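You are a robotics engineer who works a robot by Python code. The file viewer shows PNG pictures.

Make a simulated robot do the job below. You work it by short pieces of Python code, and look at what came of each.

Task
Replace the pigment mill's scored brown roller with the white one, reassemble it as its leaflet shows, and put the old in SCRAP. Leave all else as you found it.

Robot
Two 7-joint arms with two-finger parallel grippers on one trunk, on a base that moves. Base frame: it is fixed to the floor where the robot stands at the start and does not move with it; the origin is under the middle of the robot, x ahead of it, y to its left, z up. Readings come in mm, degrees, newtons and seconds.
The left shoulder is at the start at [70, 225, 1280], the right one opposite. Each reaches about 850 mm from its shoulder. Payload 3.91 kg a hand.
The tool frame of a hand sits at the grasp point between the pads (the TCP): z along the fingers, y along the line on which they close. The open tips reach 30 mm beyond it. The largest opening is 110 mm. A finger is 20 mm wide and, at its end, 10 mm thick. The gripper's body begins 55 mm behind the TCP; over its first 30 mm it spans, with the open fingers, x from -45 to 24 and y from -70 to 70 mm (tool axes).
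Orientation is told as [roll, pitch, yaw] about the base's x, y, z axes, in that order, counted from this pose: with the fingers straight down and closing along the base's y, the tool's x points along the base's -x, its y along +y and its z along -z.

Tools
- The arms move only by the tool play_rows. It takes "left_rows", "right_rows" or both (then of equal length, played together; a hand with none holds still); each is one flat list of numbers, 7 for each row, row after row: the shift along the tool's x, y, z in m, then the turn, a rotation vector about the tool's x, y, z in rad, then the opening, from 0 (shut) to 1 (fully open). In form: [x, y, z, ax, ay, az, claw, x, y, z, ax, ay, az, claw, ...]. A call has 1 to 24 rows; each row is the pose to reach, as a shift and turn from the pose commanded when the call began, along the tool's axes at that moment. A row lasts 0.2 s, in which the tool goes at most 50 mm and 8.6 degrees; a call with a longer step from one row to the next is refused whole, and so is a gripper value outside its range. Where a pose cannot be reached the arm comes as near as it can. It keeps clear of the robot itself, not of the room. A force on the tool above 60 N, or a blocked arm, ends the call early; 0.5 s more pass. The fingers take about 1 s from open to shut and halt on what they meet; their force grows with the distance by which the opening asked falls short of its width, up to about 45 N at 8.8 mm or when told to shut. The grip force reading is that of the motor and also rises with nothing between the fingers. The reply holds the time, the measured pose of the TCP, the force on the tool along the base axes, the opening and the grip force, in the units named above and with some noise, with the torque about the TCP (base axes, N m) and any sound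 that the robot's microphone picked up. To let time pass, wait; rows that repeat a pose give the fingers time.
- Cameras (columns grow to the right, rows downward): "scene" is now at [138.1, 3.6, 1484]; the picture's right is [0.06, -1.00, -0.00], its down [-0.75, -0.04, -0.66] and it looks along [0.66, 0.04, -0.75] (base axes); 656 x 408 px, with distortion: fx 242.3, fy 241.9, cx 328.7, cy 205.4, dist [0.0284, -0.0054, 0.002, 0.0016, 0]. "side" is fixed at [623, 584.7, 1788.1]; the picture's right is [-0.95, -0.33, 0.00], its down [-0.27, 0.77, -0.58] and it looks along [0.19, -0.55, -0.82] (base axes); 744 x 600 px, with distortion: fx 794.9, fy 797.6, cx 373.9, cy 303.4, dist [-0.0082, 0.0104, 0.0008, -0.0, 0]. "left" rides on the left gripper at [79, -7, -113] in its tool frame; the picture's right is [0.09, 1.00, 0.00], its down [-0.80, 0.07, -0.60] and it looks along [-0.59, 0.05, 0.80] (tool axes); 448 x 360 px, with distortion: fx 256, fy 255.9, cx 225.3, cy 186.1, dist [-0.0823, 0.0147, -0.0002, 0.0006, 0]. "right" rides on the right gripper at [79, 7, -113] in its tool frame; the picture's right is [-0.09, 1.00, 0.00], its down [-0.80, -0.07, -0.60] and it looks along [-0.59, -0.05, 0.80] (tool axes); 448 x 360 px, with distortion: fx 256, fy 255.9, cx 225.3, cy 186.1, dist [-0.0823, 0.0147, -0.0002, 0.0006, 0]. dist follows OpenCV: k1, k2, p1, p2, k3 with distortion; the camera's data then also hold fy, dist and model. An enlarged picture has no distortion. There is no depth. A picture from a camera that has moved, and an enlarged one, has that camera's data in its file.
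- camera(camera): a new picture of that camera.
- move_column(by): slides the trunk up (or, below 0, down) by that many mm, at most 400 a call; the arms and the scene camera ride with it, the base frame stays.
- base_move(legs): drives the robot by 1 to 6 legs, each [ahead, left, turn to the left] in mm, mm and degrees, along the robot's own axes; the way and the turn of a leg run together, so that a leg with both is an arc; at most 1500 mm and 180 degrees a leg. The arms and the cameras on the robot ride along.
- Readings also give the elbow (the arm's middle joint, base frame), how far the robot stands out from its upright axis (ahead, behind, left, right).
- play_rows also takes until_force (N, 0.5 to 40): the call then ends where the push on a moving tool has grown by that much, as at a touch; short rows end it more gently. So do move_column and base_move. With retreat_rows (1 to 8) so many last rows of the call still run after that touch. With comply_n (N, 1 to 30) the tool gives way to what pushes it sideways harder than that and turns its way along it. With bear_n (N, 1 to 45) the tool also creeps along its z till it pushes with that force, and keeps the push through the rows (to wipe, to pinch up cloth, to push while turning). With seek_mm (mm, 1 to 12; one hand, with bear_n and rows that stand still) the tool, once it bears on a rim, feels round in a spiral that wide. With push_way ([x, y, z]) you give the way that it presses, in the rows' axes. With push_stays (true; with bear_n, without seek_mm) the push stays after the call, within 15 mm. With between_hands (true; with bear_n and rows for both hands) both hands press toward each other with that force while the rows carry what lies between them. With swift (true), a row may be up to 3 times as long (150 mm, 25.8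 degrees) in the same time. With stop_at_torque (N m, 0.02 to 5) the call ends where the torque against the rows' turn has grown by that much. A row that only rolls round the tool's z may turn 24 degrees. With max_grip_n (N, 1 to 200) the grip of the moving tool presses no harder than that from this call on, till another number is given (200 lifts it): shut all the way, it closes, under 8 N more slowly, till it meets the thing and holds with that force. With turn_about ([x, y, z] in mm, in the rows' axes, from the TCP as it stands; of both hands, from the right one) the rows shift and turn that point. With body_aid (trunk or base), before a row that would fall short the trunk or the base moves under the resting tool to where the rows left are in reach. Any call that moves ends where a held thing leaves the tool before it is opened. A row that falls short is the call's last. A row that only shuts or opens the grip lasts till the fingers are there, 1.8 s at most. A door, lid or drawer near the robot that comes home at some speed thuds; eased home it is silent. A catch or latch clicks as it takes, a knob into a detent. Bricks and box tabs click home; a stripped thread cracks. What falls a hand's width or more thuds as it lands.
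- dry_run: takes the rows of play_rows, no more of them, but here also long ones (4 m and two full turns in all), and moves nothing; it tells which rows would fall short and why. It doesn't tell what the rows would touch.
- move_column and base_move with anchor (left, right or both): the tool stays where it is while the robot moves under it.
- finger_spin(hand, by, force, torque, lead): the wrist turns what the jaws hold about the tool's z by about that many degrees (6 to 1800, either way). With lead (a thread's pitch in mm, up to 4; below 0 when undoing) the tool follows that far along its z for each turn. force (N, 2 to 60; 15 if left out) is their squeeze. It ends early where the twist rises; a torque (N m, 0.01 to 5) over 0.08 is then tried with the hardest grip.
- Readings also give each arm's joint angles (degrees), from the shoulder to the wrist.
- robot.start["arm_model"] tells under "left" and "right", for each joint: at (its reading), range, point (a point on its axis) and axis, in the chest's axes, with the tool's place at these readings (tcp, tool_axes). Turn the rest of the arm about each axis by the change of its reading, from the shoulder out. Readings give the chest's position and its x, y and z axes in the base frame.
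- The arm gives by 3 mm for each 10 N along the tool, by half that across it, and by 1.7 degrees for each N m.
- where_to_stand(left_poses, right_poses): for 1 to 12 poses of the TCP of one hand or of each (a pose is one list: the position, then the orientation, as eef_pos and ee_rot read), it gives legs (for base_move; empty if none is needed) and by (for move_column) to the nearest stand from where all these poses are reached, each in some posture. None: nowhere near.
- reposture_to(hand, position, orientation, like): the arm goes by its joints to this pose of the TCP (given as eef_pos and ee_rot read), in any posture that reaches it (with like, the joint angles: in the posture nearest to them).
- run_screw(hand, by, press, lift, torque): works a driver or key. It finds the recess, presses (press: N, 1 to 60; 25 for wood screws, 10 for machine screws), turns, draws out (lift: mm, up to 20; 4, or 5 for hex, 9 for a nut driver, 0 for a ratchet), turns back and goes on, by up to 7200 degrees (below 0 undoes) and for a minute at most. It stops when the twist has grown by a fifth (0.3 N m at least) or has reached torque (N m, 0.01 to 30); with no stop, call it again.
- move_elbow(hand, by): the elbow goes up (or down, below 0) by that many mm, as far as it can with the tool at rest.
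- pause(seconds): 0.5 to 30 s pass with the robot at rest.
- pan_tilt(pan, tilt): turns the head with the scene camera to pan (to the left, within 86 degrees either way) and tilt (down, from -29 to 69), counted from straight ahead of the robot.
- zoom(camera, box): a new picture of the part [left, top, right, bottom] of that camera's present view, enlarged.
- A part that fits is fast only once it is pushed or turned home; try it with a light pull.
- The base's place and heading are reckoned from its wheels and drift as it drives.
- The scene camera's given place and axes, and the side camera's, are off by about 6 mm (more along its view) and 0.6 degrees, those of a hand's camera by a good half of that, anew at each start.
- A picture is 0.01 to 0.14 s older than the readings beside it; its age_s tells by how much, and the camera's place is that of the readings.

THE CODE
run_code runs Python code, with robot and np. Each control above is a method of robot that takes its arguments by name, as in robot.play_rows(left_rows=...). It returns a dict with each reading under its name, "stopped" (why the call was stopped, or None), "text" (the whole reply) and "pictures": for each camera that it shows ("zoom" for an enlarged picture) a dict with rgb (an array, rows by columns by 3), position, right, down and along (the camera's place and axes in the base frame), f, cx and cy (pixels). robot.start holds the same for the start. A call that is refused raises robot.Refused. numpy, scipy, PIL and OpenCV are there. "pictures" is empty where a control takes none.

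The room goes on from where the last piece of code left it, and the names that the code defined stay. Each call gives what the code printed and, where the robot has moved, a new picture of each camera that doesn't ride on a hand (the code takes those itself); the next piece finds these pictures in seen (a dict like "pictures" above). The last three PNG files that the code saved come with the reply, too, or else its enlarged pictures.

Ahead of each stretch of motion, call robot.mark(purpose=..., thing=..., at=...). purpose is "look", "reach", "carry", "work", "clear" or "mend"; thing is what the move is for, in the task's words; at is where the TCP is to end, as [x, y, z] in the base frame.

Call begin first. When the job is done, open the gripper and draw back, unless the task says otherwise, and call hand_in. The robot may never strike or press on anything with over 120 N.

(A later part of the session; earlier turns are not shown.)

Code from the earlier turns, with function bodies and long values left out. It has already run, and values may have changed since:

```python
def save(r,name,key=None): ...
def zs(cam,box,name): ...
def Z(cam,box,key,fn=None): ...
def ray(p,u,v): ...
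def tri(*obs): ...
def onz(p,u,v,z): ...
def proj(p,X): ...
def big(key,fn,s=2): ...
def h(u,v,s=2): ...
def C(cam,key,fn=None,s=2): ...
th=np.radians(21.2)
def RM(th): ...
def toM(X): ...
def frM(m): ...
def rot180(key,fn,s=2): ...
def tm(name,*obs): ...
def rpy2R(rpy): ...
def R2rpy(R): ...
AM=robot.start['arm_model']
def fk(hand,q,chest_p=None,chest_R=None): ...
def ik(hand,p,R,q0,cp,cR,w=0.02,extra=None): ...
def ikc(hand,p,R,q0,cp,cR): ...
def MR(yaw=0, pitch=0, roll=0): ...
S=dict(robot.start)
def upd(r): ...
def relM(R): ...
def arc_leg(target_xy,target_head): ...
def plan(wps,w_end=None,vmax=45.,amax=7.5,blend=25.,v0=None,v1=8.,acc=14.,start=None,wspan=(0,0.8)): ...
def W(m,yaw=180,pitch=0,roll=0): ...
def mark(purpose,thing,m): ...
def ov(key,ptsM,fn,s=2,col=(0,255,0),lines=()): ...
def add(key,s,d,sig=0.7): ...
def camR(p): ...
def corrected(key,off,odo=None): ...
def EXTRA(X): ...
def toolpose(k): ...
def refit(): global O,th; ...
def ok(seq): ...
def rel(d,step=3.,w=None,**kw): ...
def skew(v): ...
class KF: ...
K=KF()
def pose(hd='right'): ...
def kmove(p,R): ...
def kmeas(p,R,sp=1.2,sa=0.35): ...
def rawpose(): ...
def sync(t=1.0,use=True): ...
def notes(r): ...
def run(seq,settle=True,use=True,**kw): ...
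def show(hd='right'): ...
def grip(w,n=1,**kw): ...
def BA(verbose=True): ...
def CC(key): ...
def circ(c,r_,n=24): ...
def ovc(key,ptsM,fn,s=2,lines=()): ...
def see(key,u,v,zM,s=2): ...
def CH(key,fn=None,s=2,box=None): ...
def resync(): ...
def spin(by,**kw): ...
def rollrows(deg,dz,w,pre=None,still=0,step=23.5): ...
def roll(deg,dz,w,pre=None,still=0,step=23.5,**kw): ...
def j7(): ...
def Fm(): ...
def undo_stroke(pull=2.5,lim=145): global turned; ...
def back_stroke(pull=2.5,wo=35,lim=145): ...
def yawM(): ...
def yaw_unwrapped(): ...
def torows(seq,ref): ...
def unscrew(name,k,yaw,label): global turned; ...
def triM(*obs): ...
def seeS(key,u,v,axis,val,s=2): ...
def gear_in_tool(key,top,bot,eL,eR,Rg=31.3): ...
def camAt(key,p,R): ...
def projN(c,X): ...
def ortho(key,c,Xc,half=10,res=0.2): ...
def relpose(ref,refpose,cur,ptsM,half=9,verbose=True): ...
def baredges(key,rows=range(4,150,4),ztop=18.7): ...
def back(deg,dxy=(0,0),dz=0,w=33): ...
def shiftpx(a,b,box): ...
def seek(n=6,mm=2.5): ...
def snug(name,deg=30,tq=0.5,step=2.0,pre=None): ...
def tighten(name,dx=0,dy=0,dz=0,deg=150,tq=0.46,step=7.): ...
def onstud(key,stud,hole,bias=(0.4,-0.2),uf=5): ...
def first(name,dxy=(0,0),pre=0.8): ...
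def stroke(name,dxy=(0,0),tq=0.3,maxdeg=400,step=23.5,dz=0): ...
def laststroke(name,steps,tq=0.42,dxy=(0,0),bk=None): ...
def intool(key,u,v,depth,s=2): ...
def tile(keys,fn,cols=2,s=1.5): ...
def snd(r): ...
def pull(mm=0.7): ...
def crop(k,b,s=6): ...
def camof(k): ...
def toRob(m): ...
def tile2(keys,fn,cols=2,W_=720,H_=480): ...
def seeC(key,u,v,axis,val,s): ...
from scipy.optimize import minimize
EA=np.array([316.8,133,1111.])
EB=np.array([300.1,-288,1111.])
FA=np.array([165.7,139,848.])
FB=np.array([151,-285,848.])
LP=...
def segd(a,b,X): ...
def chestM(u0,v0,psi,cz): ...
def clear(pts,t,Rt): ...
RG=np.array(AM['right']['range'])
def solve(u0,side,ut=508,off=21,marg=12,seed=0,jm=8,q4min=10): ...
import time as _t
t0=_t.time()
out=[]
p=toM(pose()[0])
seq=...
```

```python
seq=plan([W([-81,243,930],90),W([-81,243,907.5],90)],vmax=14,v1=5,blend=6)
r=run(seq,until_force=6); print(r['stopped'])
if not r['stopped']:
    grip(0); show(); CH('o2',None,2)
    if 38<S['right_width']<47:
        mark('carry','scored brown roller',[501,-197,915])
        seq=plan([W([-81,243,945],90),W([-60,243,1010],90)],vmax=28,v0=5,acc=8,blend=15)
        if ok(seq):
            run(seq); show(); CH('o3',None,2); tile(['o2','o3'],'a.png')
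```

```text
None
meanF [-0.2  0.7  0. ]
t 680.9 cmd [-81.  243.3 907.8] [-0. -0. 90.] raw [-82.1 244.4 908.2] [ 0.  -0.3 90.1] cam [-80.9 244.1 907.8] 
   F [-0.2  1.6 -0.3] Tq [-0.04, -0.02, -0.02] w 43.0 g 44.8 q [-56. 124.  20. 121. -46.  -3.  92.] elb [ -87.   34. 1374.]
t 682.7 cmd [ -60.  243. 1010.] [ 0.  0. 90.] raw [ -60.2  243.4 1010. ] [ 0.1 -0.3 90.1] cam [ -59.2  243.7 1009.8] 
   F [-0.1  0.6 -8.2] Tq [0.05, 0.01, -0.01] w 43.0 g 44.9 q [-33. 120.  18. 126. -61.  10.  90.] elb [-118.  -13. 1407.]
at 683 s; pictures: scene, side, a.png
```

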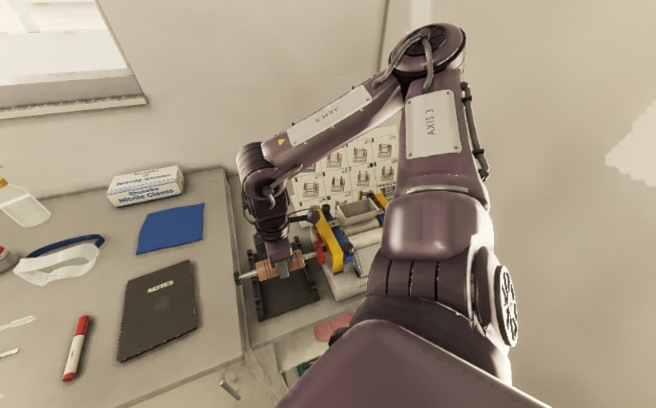

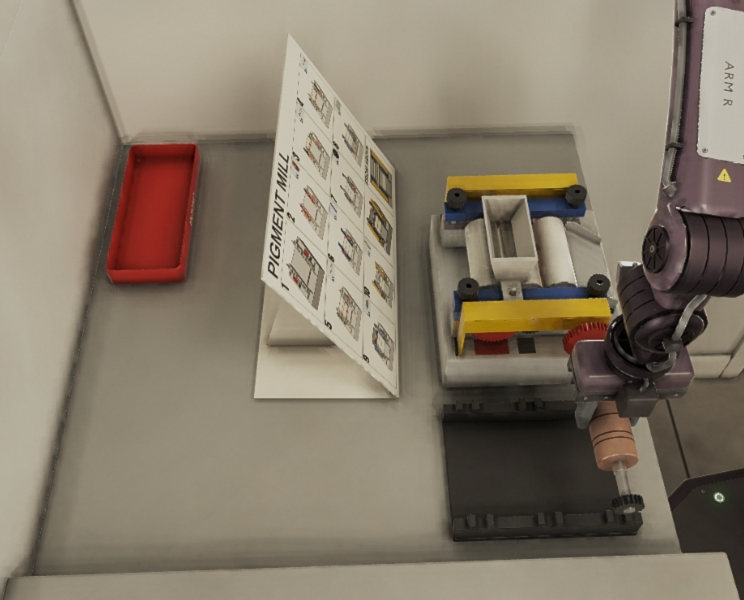

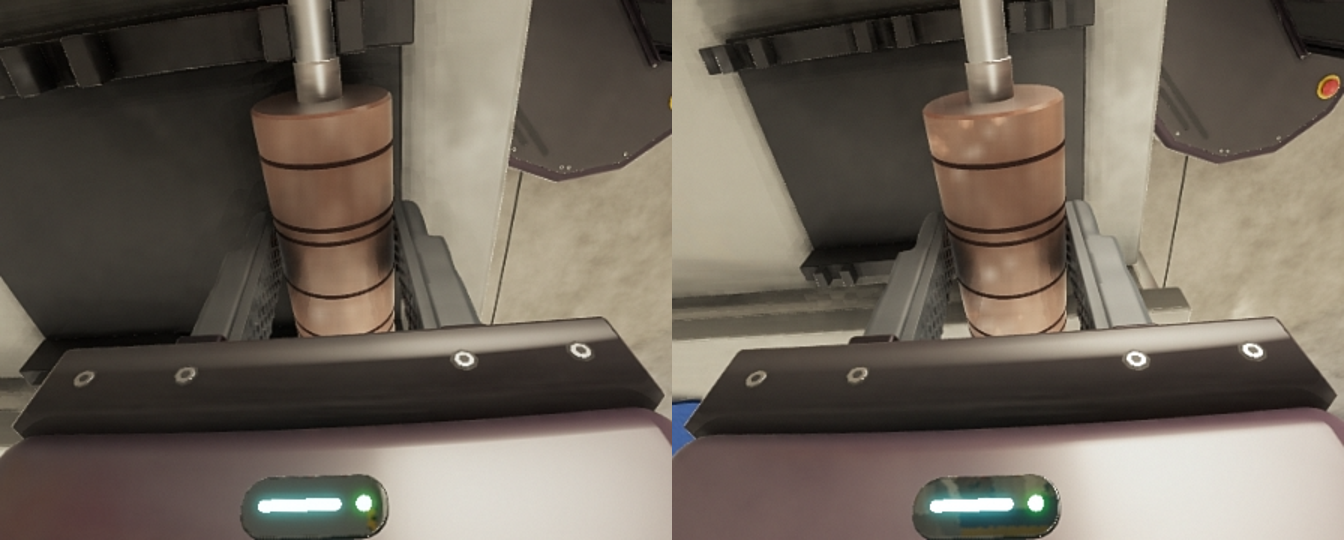

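```python
tgt=frM([-426,-66,0]); leg=arc_leg(tgt,np.degrees(th)+68); print(leg, S['trunk travel left (down, up)'])
mark('carry','scored brown roller',[501,-197,915])
r=upd(robot.move_column(by=min(150,S['trunk travel left (down, up)'][1]-3))); notes(r); print(r['stopped'],S['right_eef_pos'],S['chest position'])
if not r['stopped'] and S['right_eef_pos'][2]>1140:
    r=upd(robot.base_move(legs=[leg])); notes(r); print(r['text'])
    pr,Rr=rawpose(); K.p=pr.copy(); K.R=Rr.copy(); K.C=np.diag([2,2,2]+[np.radians(0.3)**2]*3); sync(); show()
    print(toM(list(S['robot x, y, heading'][:2])+[0]),S['robot x, y, heading'][2]-np.degrees(th))
    CH('o4','o4.png',2)
```

```text
[-184.94550713504844, -296.7776413094956, 28.598702828740002] [-785.0, 155.0]
None [516.3, 98.3, 1159.3] [50.3, -52.5, 1440.9]
t: 687.8
left_eef_pos: [139.6, 213.3, 1344.1]
left_ee_rot: [0.2, -0.1, 87.8]
left_force: [-0.5, 0.1, 0.8]
left_torque: [0.02, 0.0, -0.02]
left_width: 109.7
left_grasp_force: 0.1
left_joint angles: [130.0, 25.7, -118.8, 87.1, -83.1, 35.6, 144.4]
left_elbow: [-54.9, -13.8, 1613.7]
right_eef_pos: [610.9, 44.6, 1158.9]
right_ee_rot: [0.1, -0.3, 138.6]
right_force: [-0.5, -1.3, -8.6]
right_torque: [0.02, 0.08, 0.02]
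right_width: 43.0
right_grasp_force: 44.4
right_joint angles: [-33.3, 119.5, 18.5, 125.5, -60.9, 9.4, 90.4]
right_elbow: [761.1, -168.0, 1560.1]
trunk travel left (down, up): [-936.0, 4.0]
robot x, y, heading: [271.4, -315.2, 87.6]
stands out: [576.0, 265.0, 414.0, 568.0]
chest position: [275.2, -311.1, 1440.7]
chest axes: [[0.0392, 0.9992, -0.0036], [-0.9992, 0.0392, 0.0025], [0.0027, 0.0035, 1.0]]
head pan, tilt: [-60.0, 42.0]
t 687.8 cmd [  11.3  159.2 1158.9] [  0.1  -0.3 118.7] raw [  11.3  159.2 1158.9] [  0.1  -0.3 118.7] cam [  13.8  158.3 1159.5] 
   F [-0.9 -1.1 -8.6] Tq [0.05, 0.07, 0.02] w 43.0 g 44.4 q [-33. 120.  18. 126. -61.   9.  90.] elb [  80.  -92. 1560.]
[-430.4  -63.5    0. ] 67.70129717126
at 688 s; pictures: scene, side, o4.png
```

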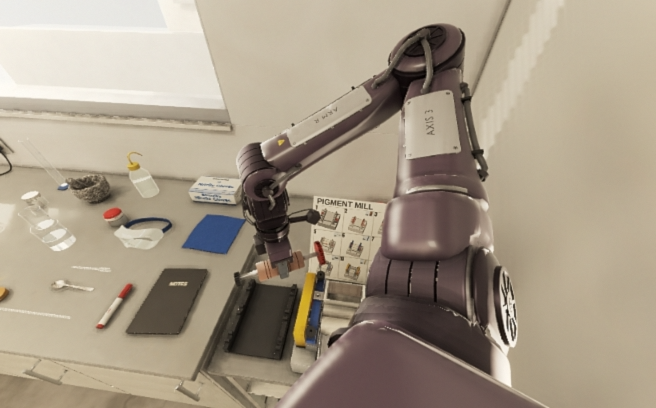

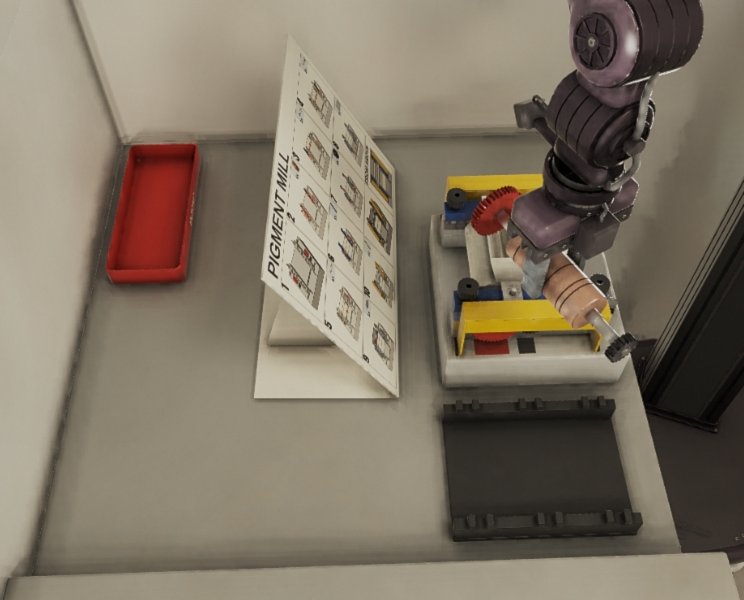

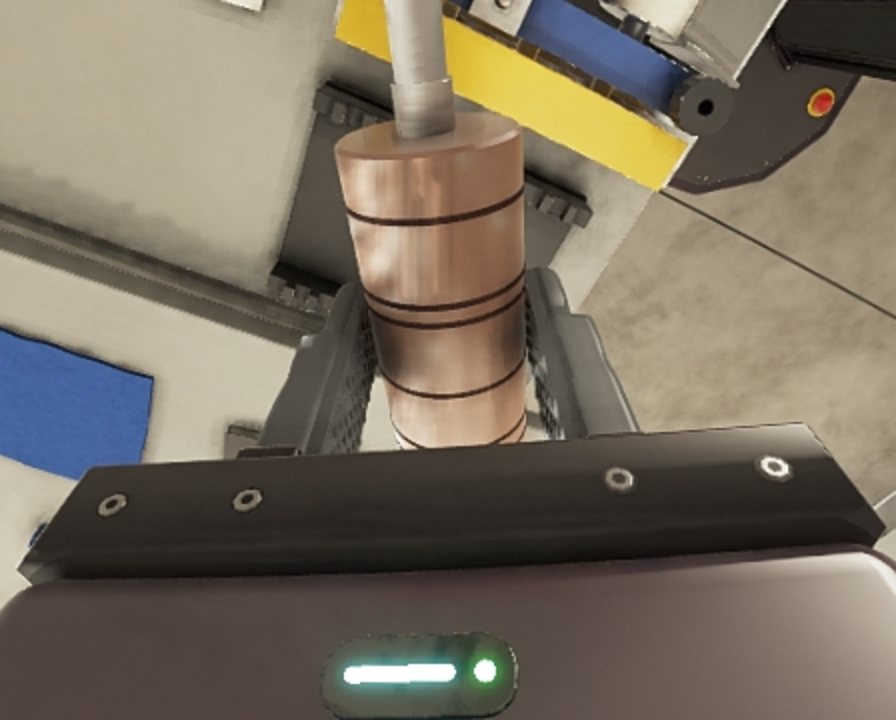

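```python
print('nut',see('o4',706,107,1008.2),'guard',see('o4',657,190,999.3),see('o4',336,39,999.3),'leaflet',see('o4',262,10,848))
Z('scene',[200,180,400,408],'sc7'); big('sc7','sc7.png',2)
```

```text
nut [ -82.1   75.2 1008.2] guard [-88.6 118.3 999.3] [ 84.6 119.8 999.3] leaflet [162.  140.3 848. ]
at 688 s; pictures: sc7.png
```

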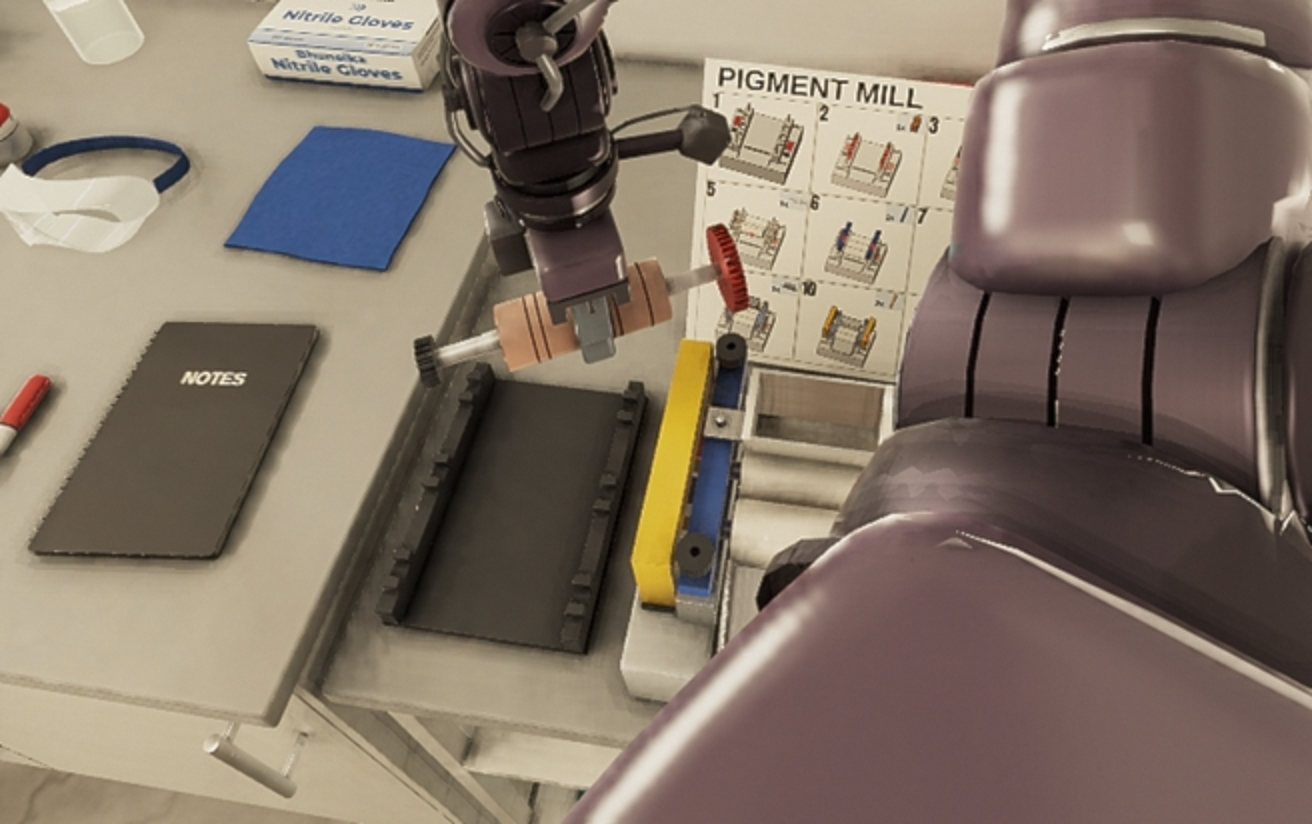

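```python
def chestnow():
    return toM(S['chest position']),RM(th).T@np.array(S['chest axes']).T
cpM,cRM=chestnow(); print(cpM)
def solve2(ut=509,vt=-194,off=20.5,marg=12,q4min=14,x0=None,yawr=0):
    def ev(x):
        t,Rt,pts,_=fk('right',x[:7],np.array([cpM[0],cpM[1],x[7]*5]),cRM); return t,Rt,pts,t+off*Rt[:,2]
    def eq(x):
        t,Rt,pts,c=ev(x); return np.r_[(c[0]-ut)/10,(c[1]-vt)/10,(Rt[0,0]-np.sin(np.radians(yawr)))*50,Rt[2,0]*50]
    def iq(x):
        t,Rt,pts,c=ev(x); return (clear(pts,t,Rt)-marg)/10
    b=[(RG[i,0]+8,RG[i,1]-8) for i in range(7)]+[(225,288)]; b[3]=(q4min,130)
    r=minimize(lambda x:ev(x)[3][2]/10,x0,bounds=b,constraints=[{'type':'eq','fun':eq},{'type':'ineq','fun':iq}],method='SLSQP',options={'maxiter':100})
    t,Rt,pts,c=ev(r.x); x=r.x
    print(np.abs(eq(x)).max().round(3),'axis z',c[2].round(),'q',x[:7].round(),'cz',round(x[7]*5),'tilt',round(np.degrees(np.arcsin(Rt[0,2])),1),'tcp',t.round(),'elb',pts[3].round(),'j5',pts[4].round(),'j6',pts[5].round(),clear(pts,t,Rt).round())
    return x,t,Rt
for q4 in (14,22,30):
    xs,ts_,Rs_=solve2(q4min=q4,x0=np.r_[29,86,-55,q4+2,-50,17,16,247])
print(relM(MR(90,-25)),RM(th).T@MR(90,-25))
```

```text
[-425.4  -61.  1440.7]
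0.0 axis z 901.0 q [ 36.  80. -48.  14. -51.   9.   4.] cz 1247 tilt 27.6 tcp [ 499. -194.  920.] elb [  97. -151. 1202.] j5 [ 376. -183. 1153.] j6 [ 411. -194. 1088.] [171.  12.  36.  65. 123. 138.]
0.0 axis z 903.0 q [ 30.  84. -50.  22. -49.  13.  13.] cz 1240 tilt 27.6 tcp [ 499. -194.  921.] elb [  94. -167. 1207.] j5 [ 374. -178. 1152.] j6 [ 412. -194. 1089.] [176.  12.  33.  65. 123. 138.]
0.0 axis z 905.0 q [ 27.  89. -57.  30. -45.  16.  22.] cz 1230 tilt 27.9 tcp [ 499. -194.  923.] elb [  91. -181. 1216.] j5 [ 370. -175. 1151.] j6 [ 410. -194. 1091.] [182.  12.  28.  63. 121. 136.]
[-25.   0.  90.] [[-0.  -0.9  0.4]
 [-1.   0.   0. ]
 [-0.  -0.4 -0.9]]
at 688 s; pictures: none, as the robot has not moved
```

```python
seq=plan([W([170,30,1200],100,-8),W([330,-120,1203],90,-18),W([470,-186,1178],90,-26),W([499,-192,1122],90,-27.6)],vmax=36,amax=6,blend=[60,60,30],v0=8,acc=8)
print(len(seq),[tuple(toM(s[0]).round().astype(int).tolist()) for s in seq])
if ok(seq):
    r=run(seq); show(); print(S['chest position'],S['trunk travel left (down, up)'])
    CH('o5','o5.png',2); Z('side',[60,0,440,320],'st4'); big('st4','st4.png',2)
```

```text
22 [(20, 152, 1161), (35, 140, 1165), (56, 122, 1171), (83, 101, 1177), (110, 79, 1184), (137, 57, 1191), (164, 34, 1196), (191, 10, 1200), (217, -14, 1201), (243, -39, 1201), (269, -63, 1202), (296, -87, 1202), (324, -110, 1201), (353, -129, 1198), (385, -146, 1193), (416, -161, 1188), (445, -174, 1182), (467, -184, 1172), (481, -188, 1156), (490, -190, 1140), (495, -191, 1129), (499, -192, 1122)]
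t 692.9 cmd [ 502.  -190.7 1123.7] [-27.5   0.3  90.2] raw [ 501.7 -190.5 1124.3] [-27.4   0.3  90.1] cam [ 503.6 -191.  1123.5] 
   F [-0.4  0.6 -7.8] Tq [0.06, 0.05, 0.0] w 43.0 g 44.6 q [ 20.  85. -37.  23. -51.  10.  10.] elb [  89. -169. 1410.]
[278.3, -311.2, 1443.4] [-936.0, 4.0]
at 693 s; pictures: scene, side, o5.png, st4.png
```

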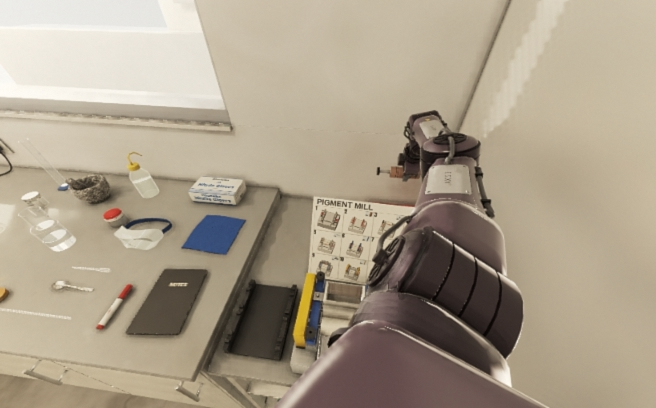

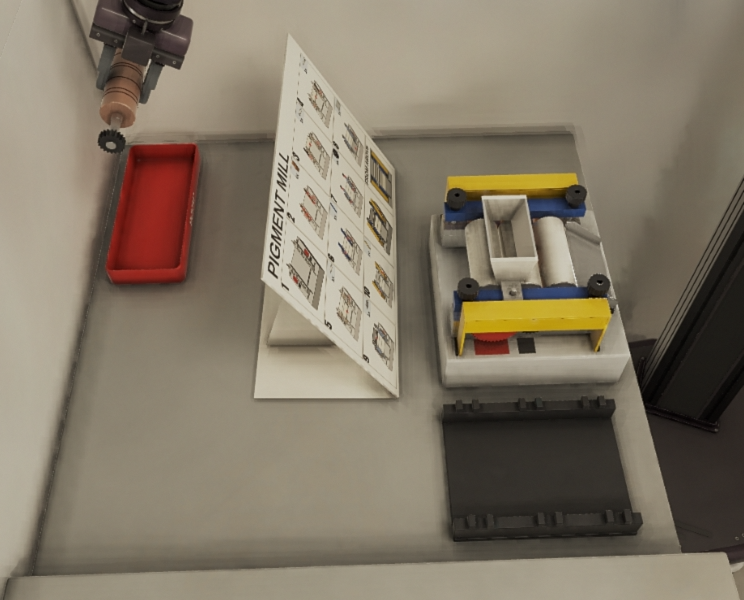

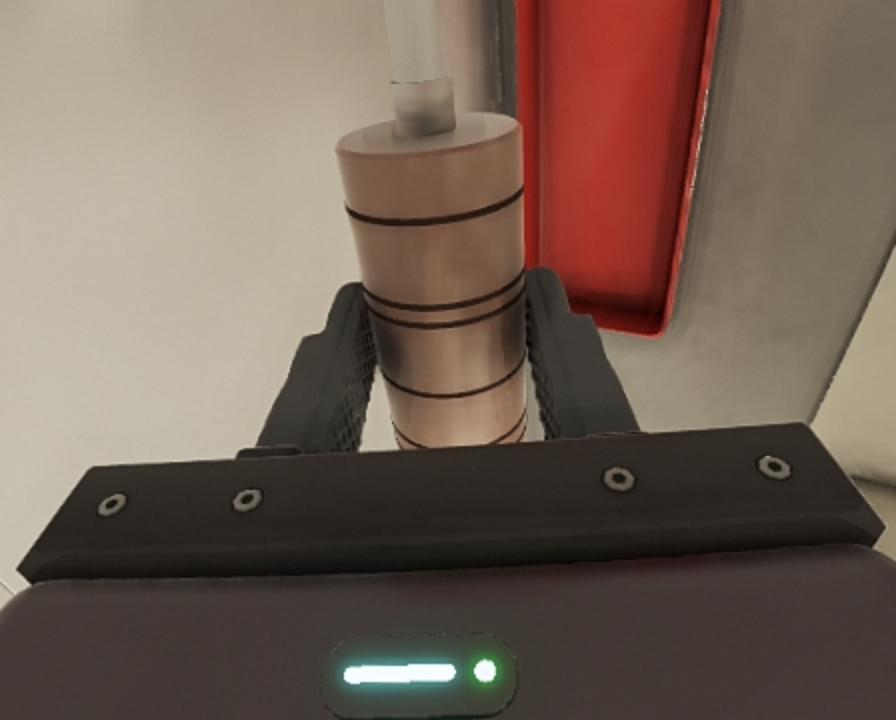

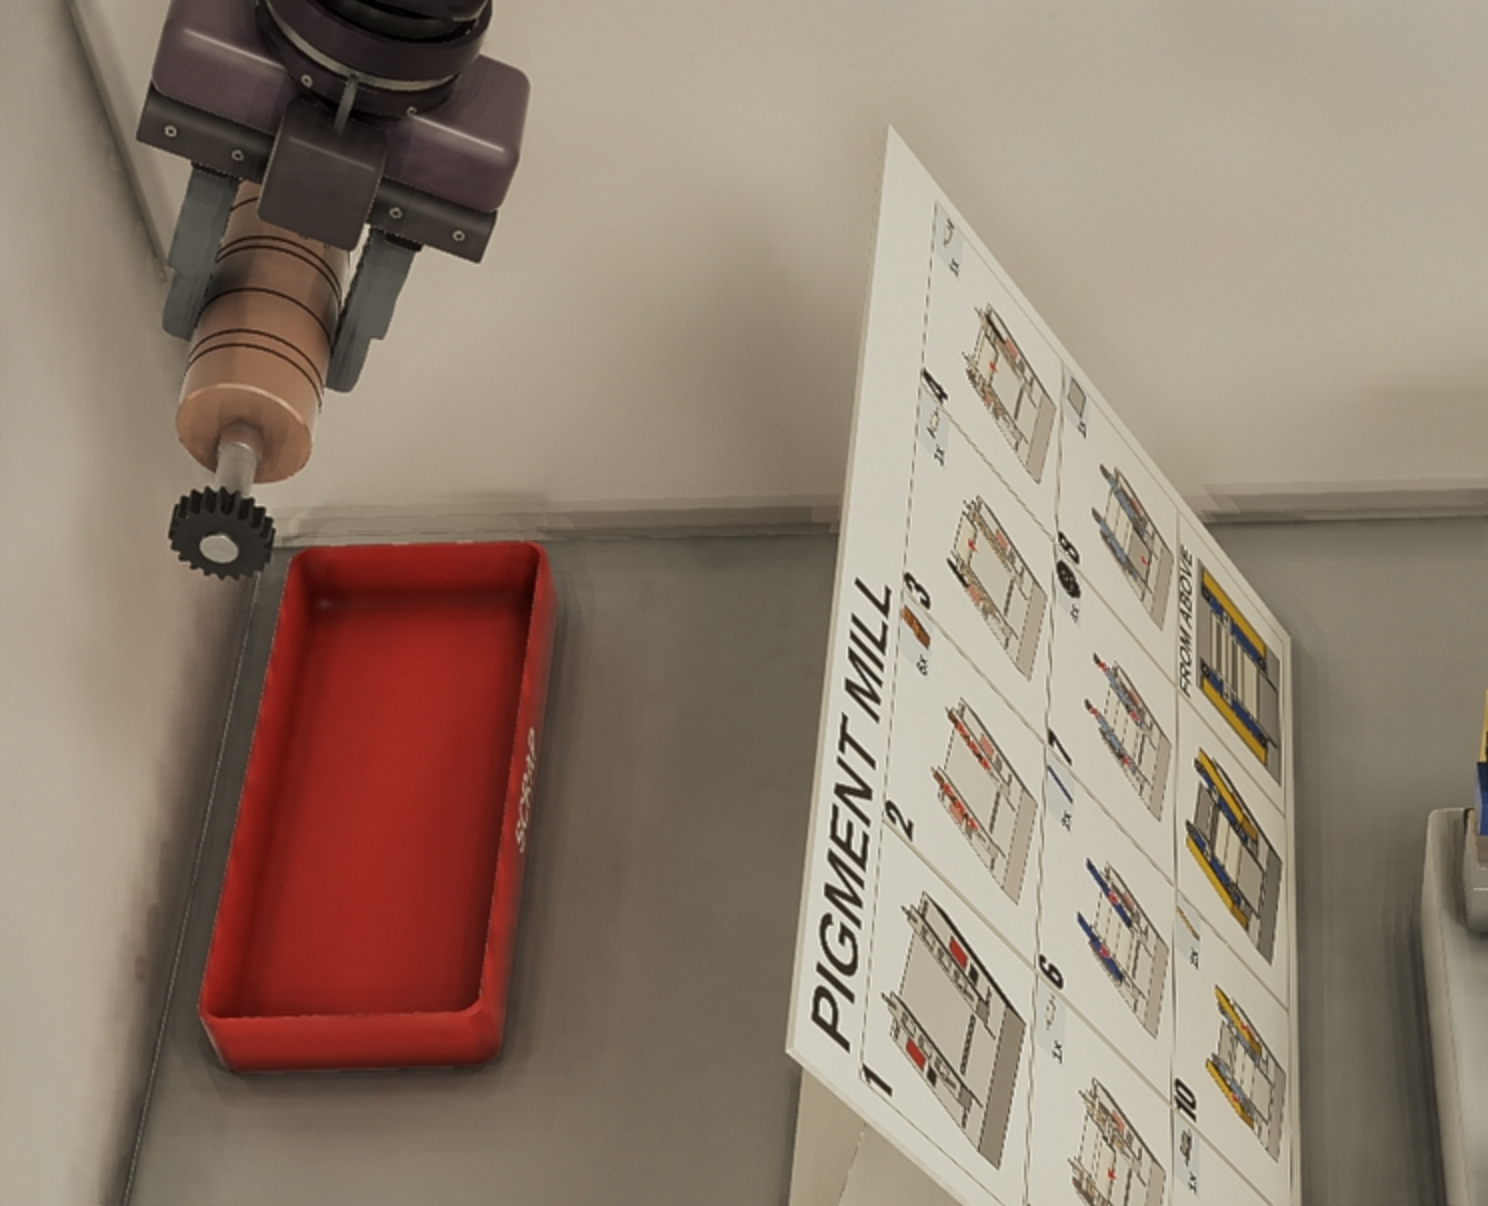

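```python
print('shaft end',seeS('st4',220,547,2,1105.5),'barrel end',seeS('st4',240,437,2,1105.5))
print('rim by hand',see('o5',716,2,881),see('o5',667,320,881),see('o5',640,333,881),see('o5',517,10,881),'leaflet',see('o5',893,250,1111),see('o5',810,420,1111))
cpM,cRM=chestnow(); t,Rt,pts,ax=fk('right',S['right_joint angles'],cpM,cRM); print(t,pts.round().tolist()); print((RM(th).T@RM(th)@ax.T).T.round(2).tolist())
for dz in (160,180,195,205,215,225): print(dz,'axis z',round(1105.5-dz),clear(pts-[0,0,dz],t-[0,0,dz],Rt).round())
```

```text
shaft end [ 512.9  -82.7 1105.5] barrel end [ 514.7 -135.5 1105.5]
rim by hand [ 470.1 -262.9  881. ] [468.7 -75.3 881. ] [485.5 -60.8 881. ] [ 578.4 -264.9  881. ] leaflet [ 417.6 -228.7 1111. ] [ 419.3 -188.9 1111. ]
[ 500.8 -195.3 1126.6] [[-255.0, -60.0, 1443.0], [-190.0, -87.0, 1443.0], [-106.0, -118.0, 1435.0], [96.0, -172.0, 1410.0], [377.0, -182.0, 1360.0], [413.0, -195.0, 1295.0], [438.0, -195.0, 1246.0]]
[[0.93, -0.38, -0.0], [-0.35, -0.87, -0.35], [0.93, -0.35, -0.09], [0.18, 0.24, 0.95], [0.08, -0.97, 0.23], [0.87, 0.18, 0.45], [0.46, -0.0, -0.89]]
160 axis z 946 [196.  58.  59.  67. 102. 121.]
180 axis z 926 [185.  38.  49.  64. 112. 128.]
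195 axis z 910 [178.  24.  42.  65. 119. 134.]
205 axis z 900 [173.  14.  37.  66. 124. 139.]
215 axis z 890 [168.   4.  32.  68. 129. 144.]
225 axis z 880 [163.  -6.  28.  72. 134. 148.]
at 693 s; pictures: none, as the robot has not moved
```

```python
mark('carry','scored brown roller',[502,-191,918])
r=upd(robot.move_column(by=-206)); notes(r); print(r['stopped'])
pr,Rr=rawpose(); K.p=pr.copy(); K.R=Rr.copy(); K.C=np.diag([2,2,2]+[np.radians(0.3)**2]*3); sync(use=False); show()
cpM,cRM=chestnow(); t,Rt,pts,ax=fk('right',S['right_joint angles'],cpM,cRM); print(t,clear(pts,t,Rt).round())
CH('o6','o6.png',2); Z('side',[60,0,440,320],'st5'); big('st5','st5.png',2)
print(shiftpx('st4','st5',(385,505,415,545)),shiftpx('st4','st5',(95,490,125,540)))
```

```text
None
t 696.2 cmd [ 502.  -191.8  919.1] [-27.6   0.2  90.1] raw [ 502.  -191.8  919.1] [-27.6   0.2  90.1] cam [ 503.  -192.2  917. ] 
   F [-0.1  0.6 -8.3] Tq [0.05, 0.07, -0.02] w 43.0 g 44.6 q [ 19.  85. -35.  23. -51.   9.  10.] elb [  86. -172. 1204.]
[ 500.3 -195.5  920.7] [173.  12.  35.  65. 124. 139.]
(0.0, 0.0, 1.0) (0.0, 0.0, 1.0)
at 696 s; pictures: scene, side, o6.png, st5.png
```

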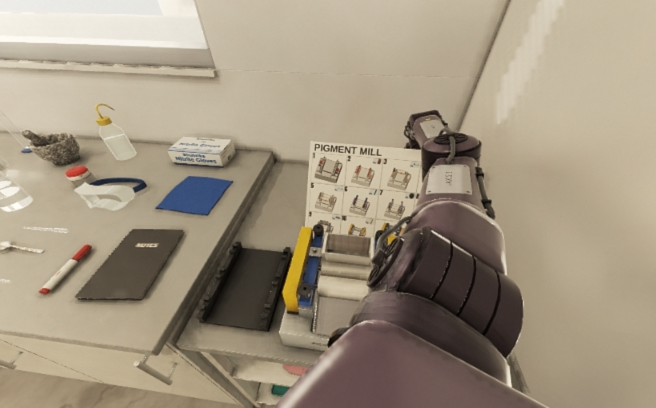

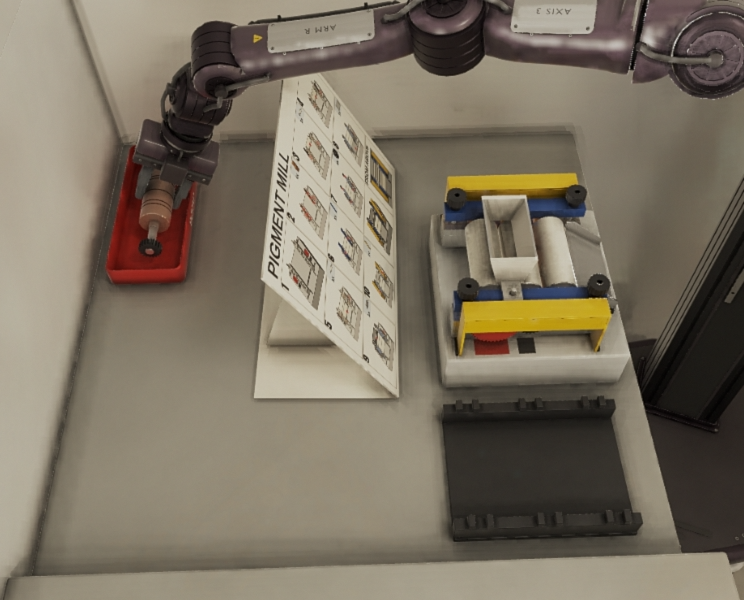

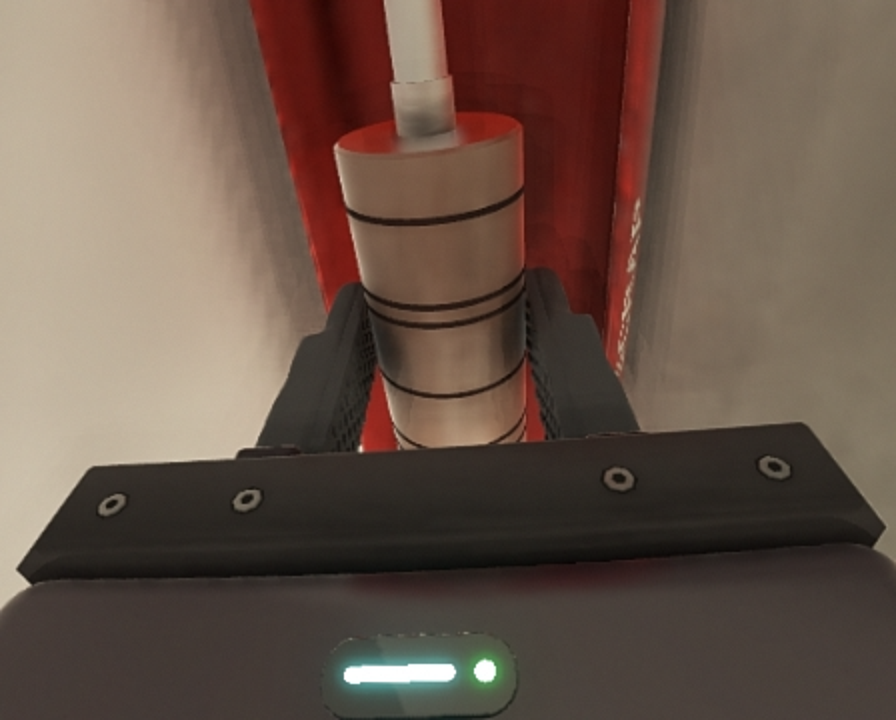

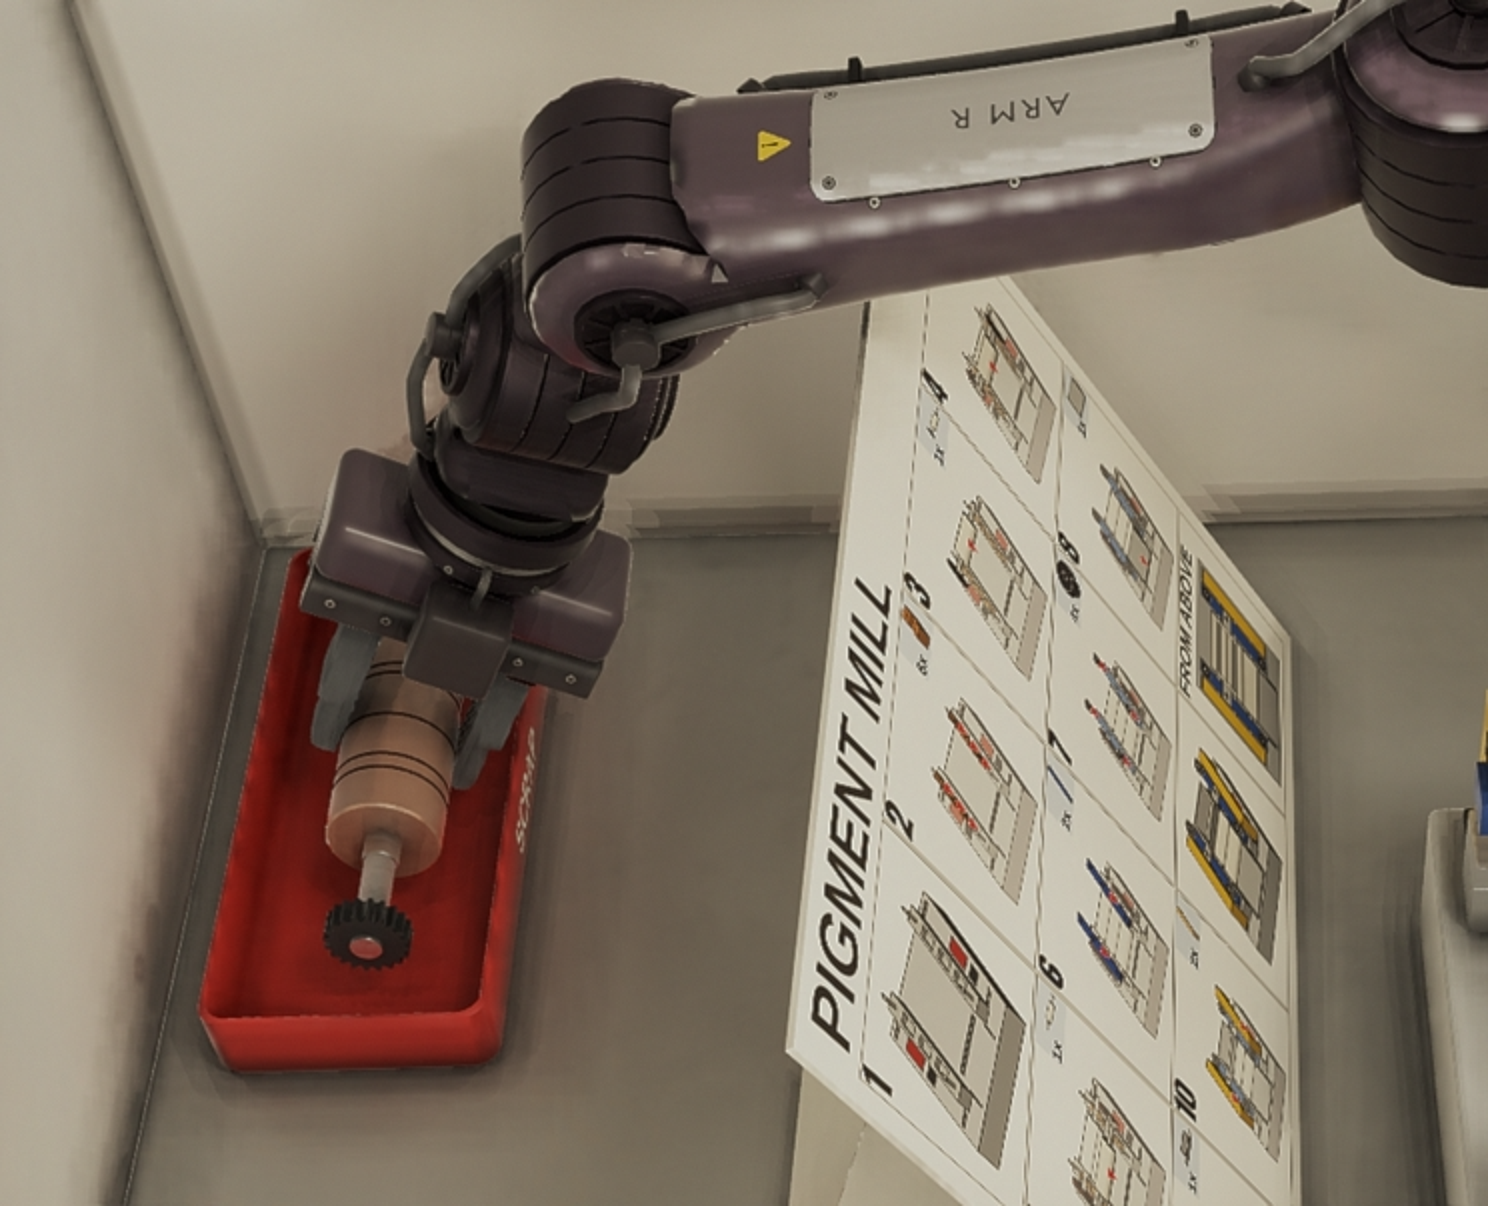

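```python
mark('clear','scored brown roller',[502,-192,1120])
r=grip(52,n=2); snd(r); show()
CH('o7','o7.png',2); Z('side',[60,0,440,320],'st6'); big('st6','st6.png',2)
print(shiftpx('st4','st6',(385,505,415,545)),shiftpx('st4','st6',(95,490,125,540)))
```

```text
meanF [ 0.1 -0.  -3.2]
['t: 697.5']
t 697.5 cmd [ 502.1 -191.5  919.5] [-27.6   0.2  90. ] raw [ 502.1 -190.8  919.3] [-27.6   0.2  90. ] cam [ 502.2 -191.7  919.9] 
   F [ 0.9 -0.1 -0.3] Tq [0.05, -0.01, 0.04] w 52.5 g 0.0 q [ 25.  84. -40.  21. -51.   9.   8.] elb [  94. -167. 1201.]
(0.0, 0.0, 1.0) (-1.0, 0.0, 0.83)
at 698 s; pictures: scene, side, o7.png, st6.png
```

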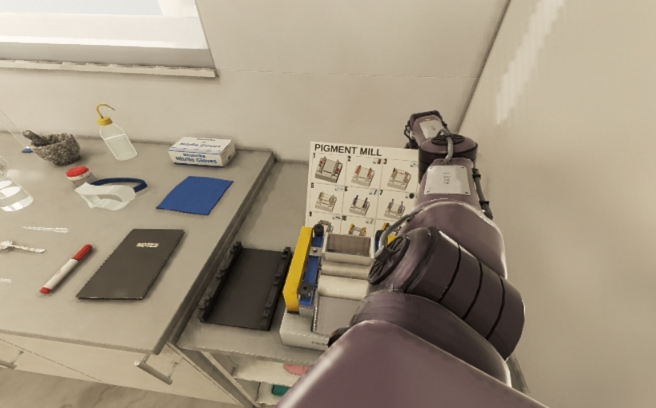

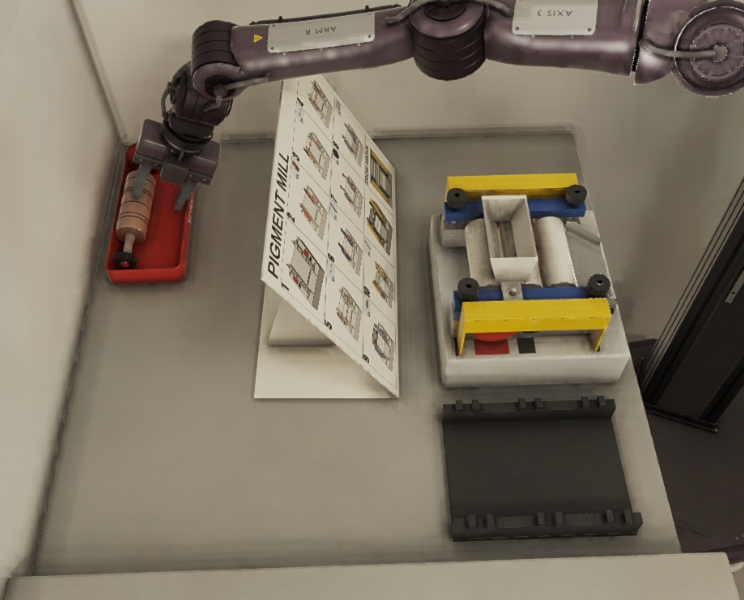

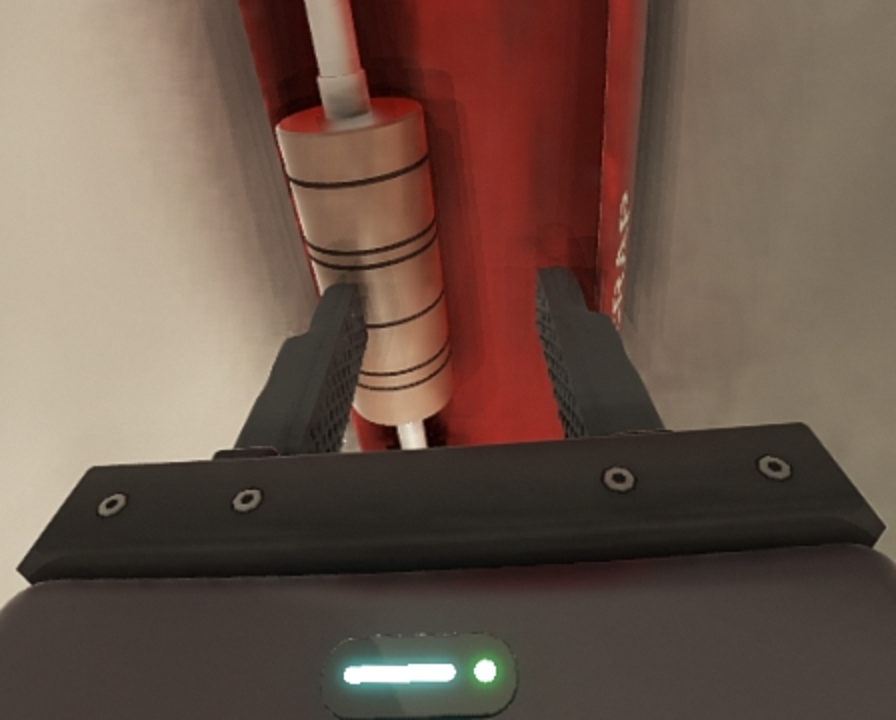

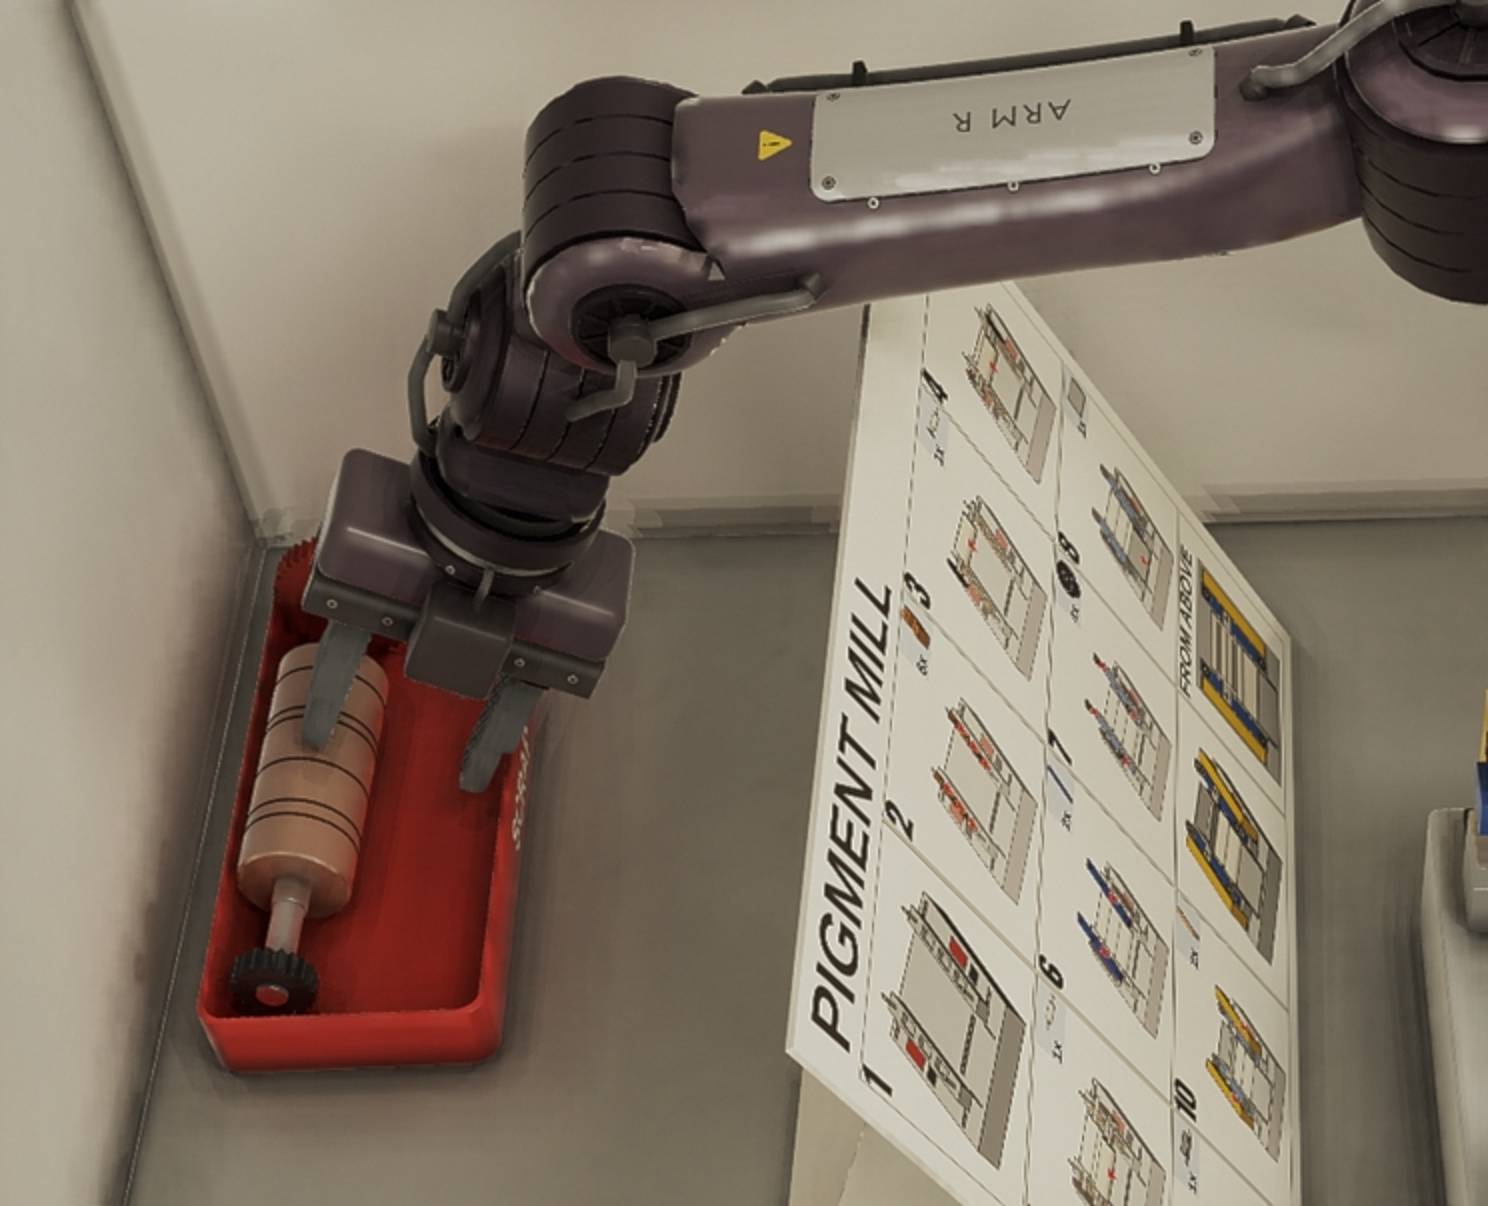

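```python
mark('clear','scored brown roller',[-40,40,1200])
r=upd(robot.move_column(by=200)); notes(r); print(r['stopped'])
pr,Rr=rawpose(); K.p=pr.copy(); K.R=Rr.copy(); K.C=np.diag([2,2,2]+[np.radians(0.3)**2]*3); sync(0.3); show()
if not r['stopped'] and K.p[2]>1100:
    seq=plan([W([468,-186,1182],90,-26),W([330,-120,1205],90,-18),W([150,10,1205],100,-6),W([0,110,1195],112,0)],w_end=110,vmax=45,amax=7,blend=[30,60,60],wspan=(0.1,0.7))
    print(len(seq))
    if ok(seq):
        r=run(seq); show()
        Z('side',[80,120,240,300],'st7'); big('st7','st7.png',2)
        print('tray',shiftpx('st1','st7',(180,480,240,560)),shiftpx('st1','st7',(470,60,520,140)))
        Z('side',[425,165,625,390],'sg13'); big('sg13','sg13.png',2)
```

```text
None
t 700.5 cmd [ 502.7 -191.1 1118.2] [-27.6   0.2  90. ] raw [ 502.2 -190.7 1118.2] [-27.6   0.2  90. ] cam [ 503.4 -191.5 1118.2] 
   F [-0.2 -0.5 -0.2] Tq [0.01, -0.0, 0.01] w 52.5 g 0.1 q [ 23.  84. -36.  21. -52.   8.   7.] elb [  89. -169. 1399.]
17
DRY right hand would fall short: row 6, 7, 8, 9, 10, 11, 12, 13, 14, 15, 16, 17 (row 6: joint 1, 5 at its end (1 is at the shoulder); short by 45.0 mm and 3.0 degrees; another posture of the arm reaches the last pose; with body_aid the robot looks for a place from which the rows are in reach)
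at 700 s; pictures: scene, side
```

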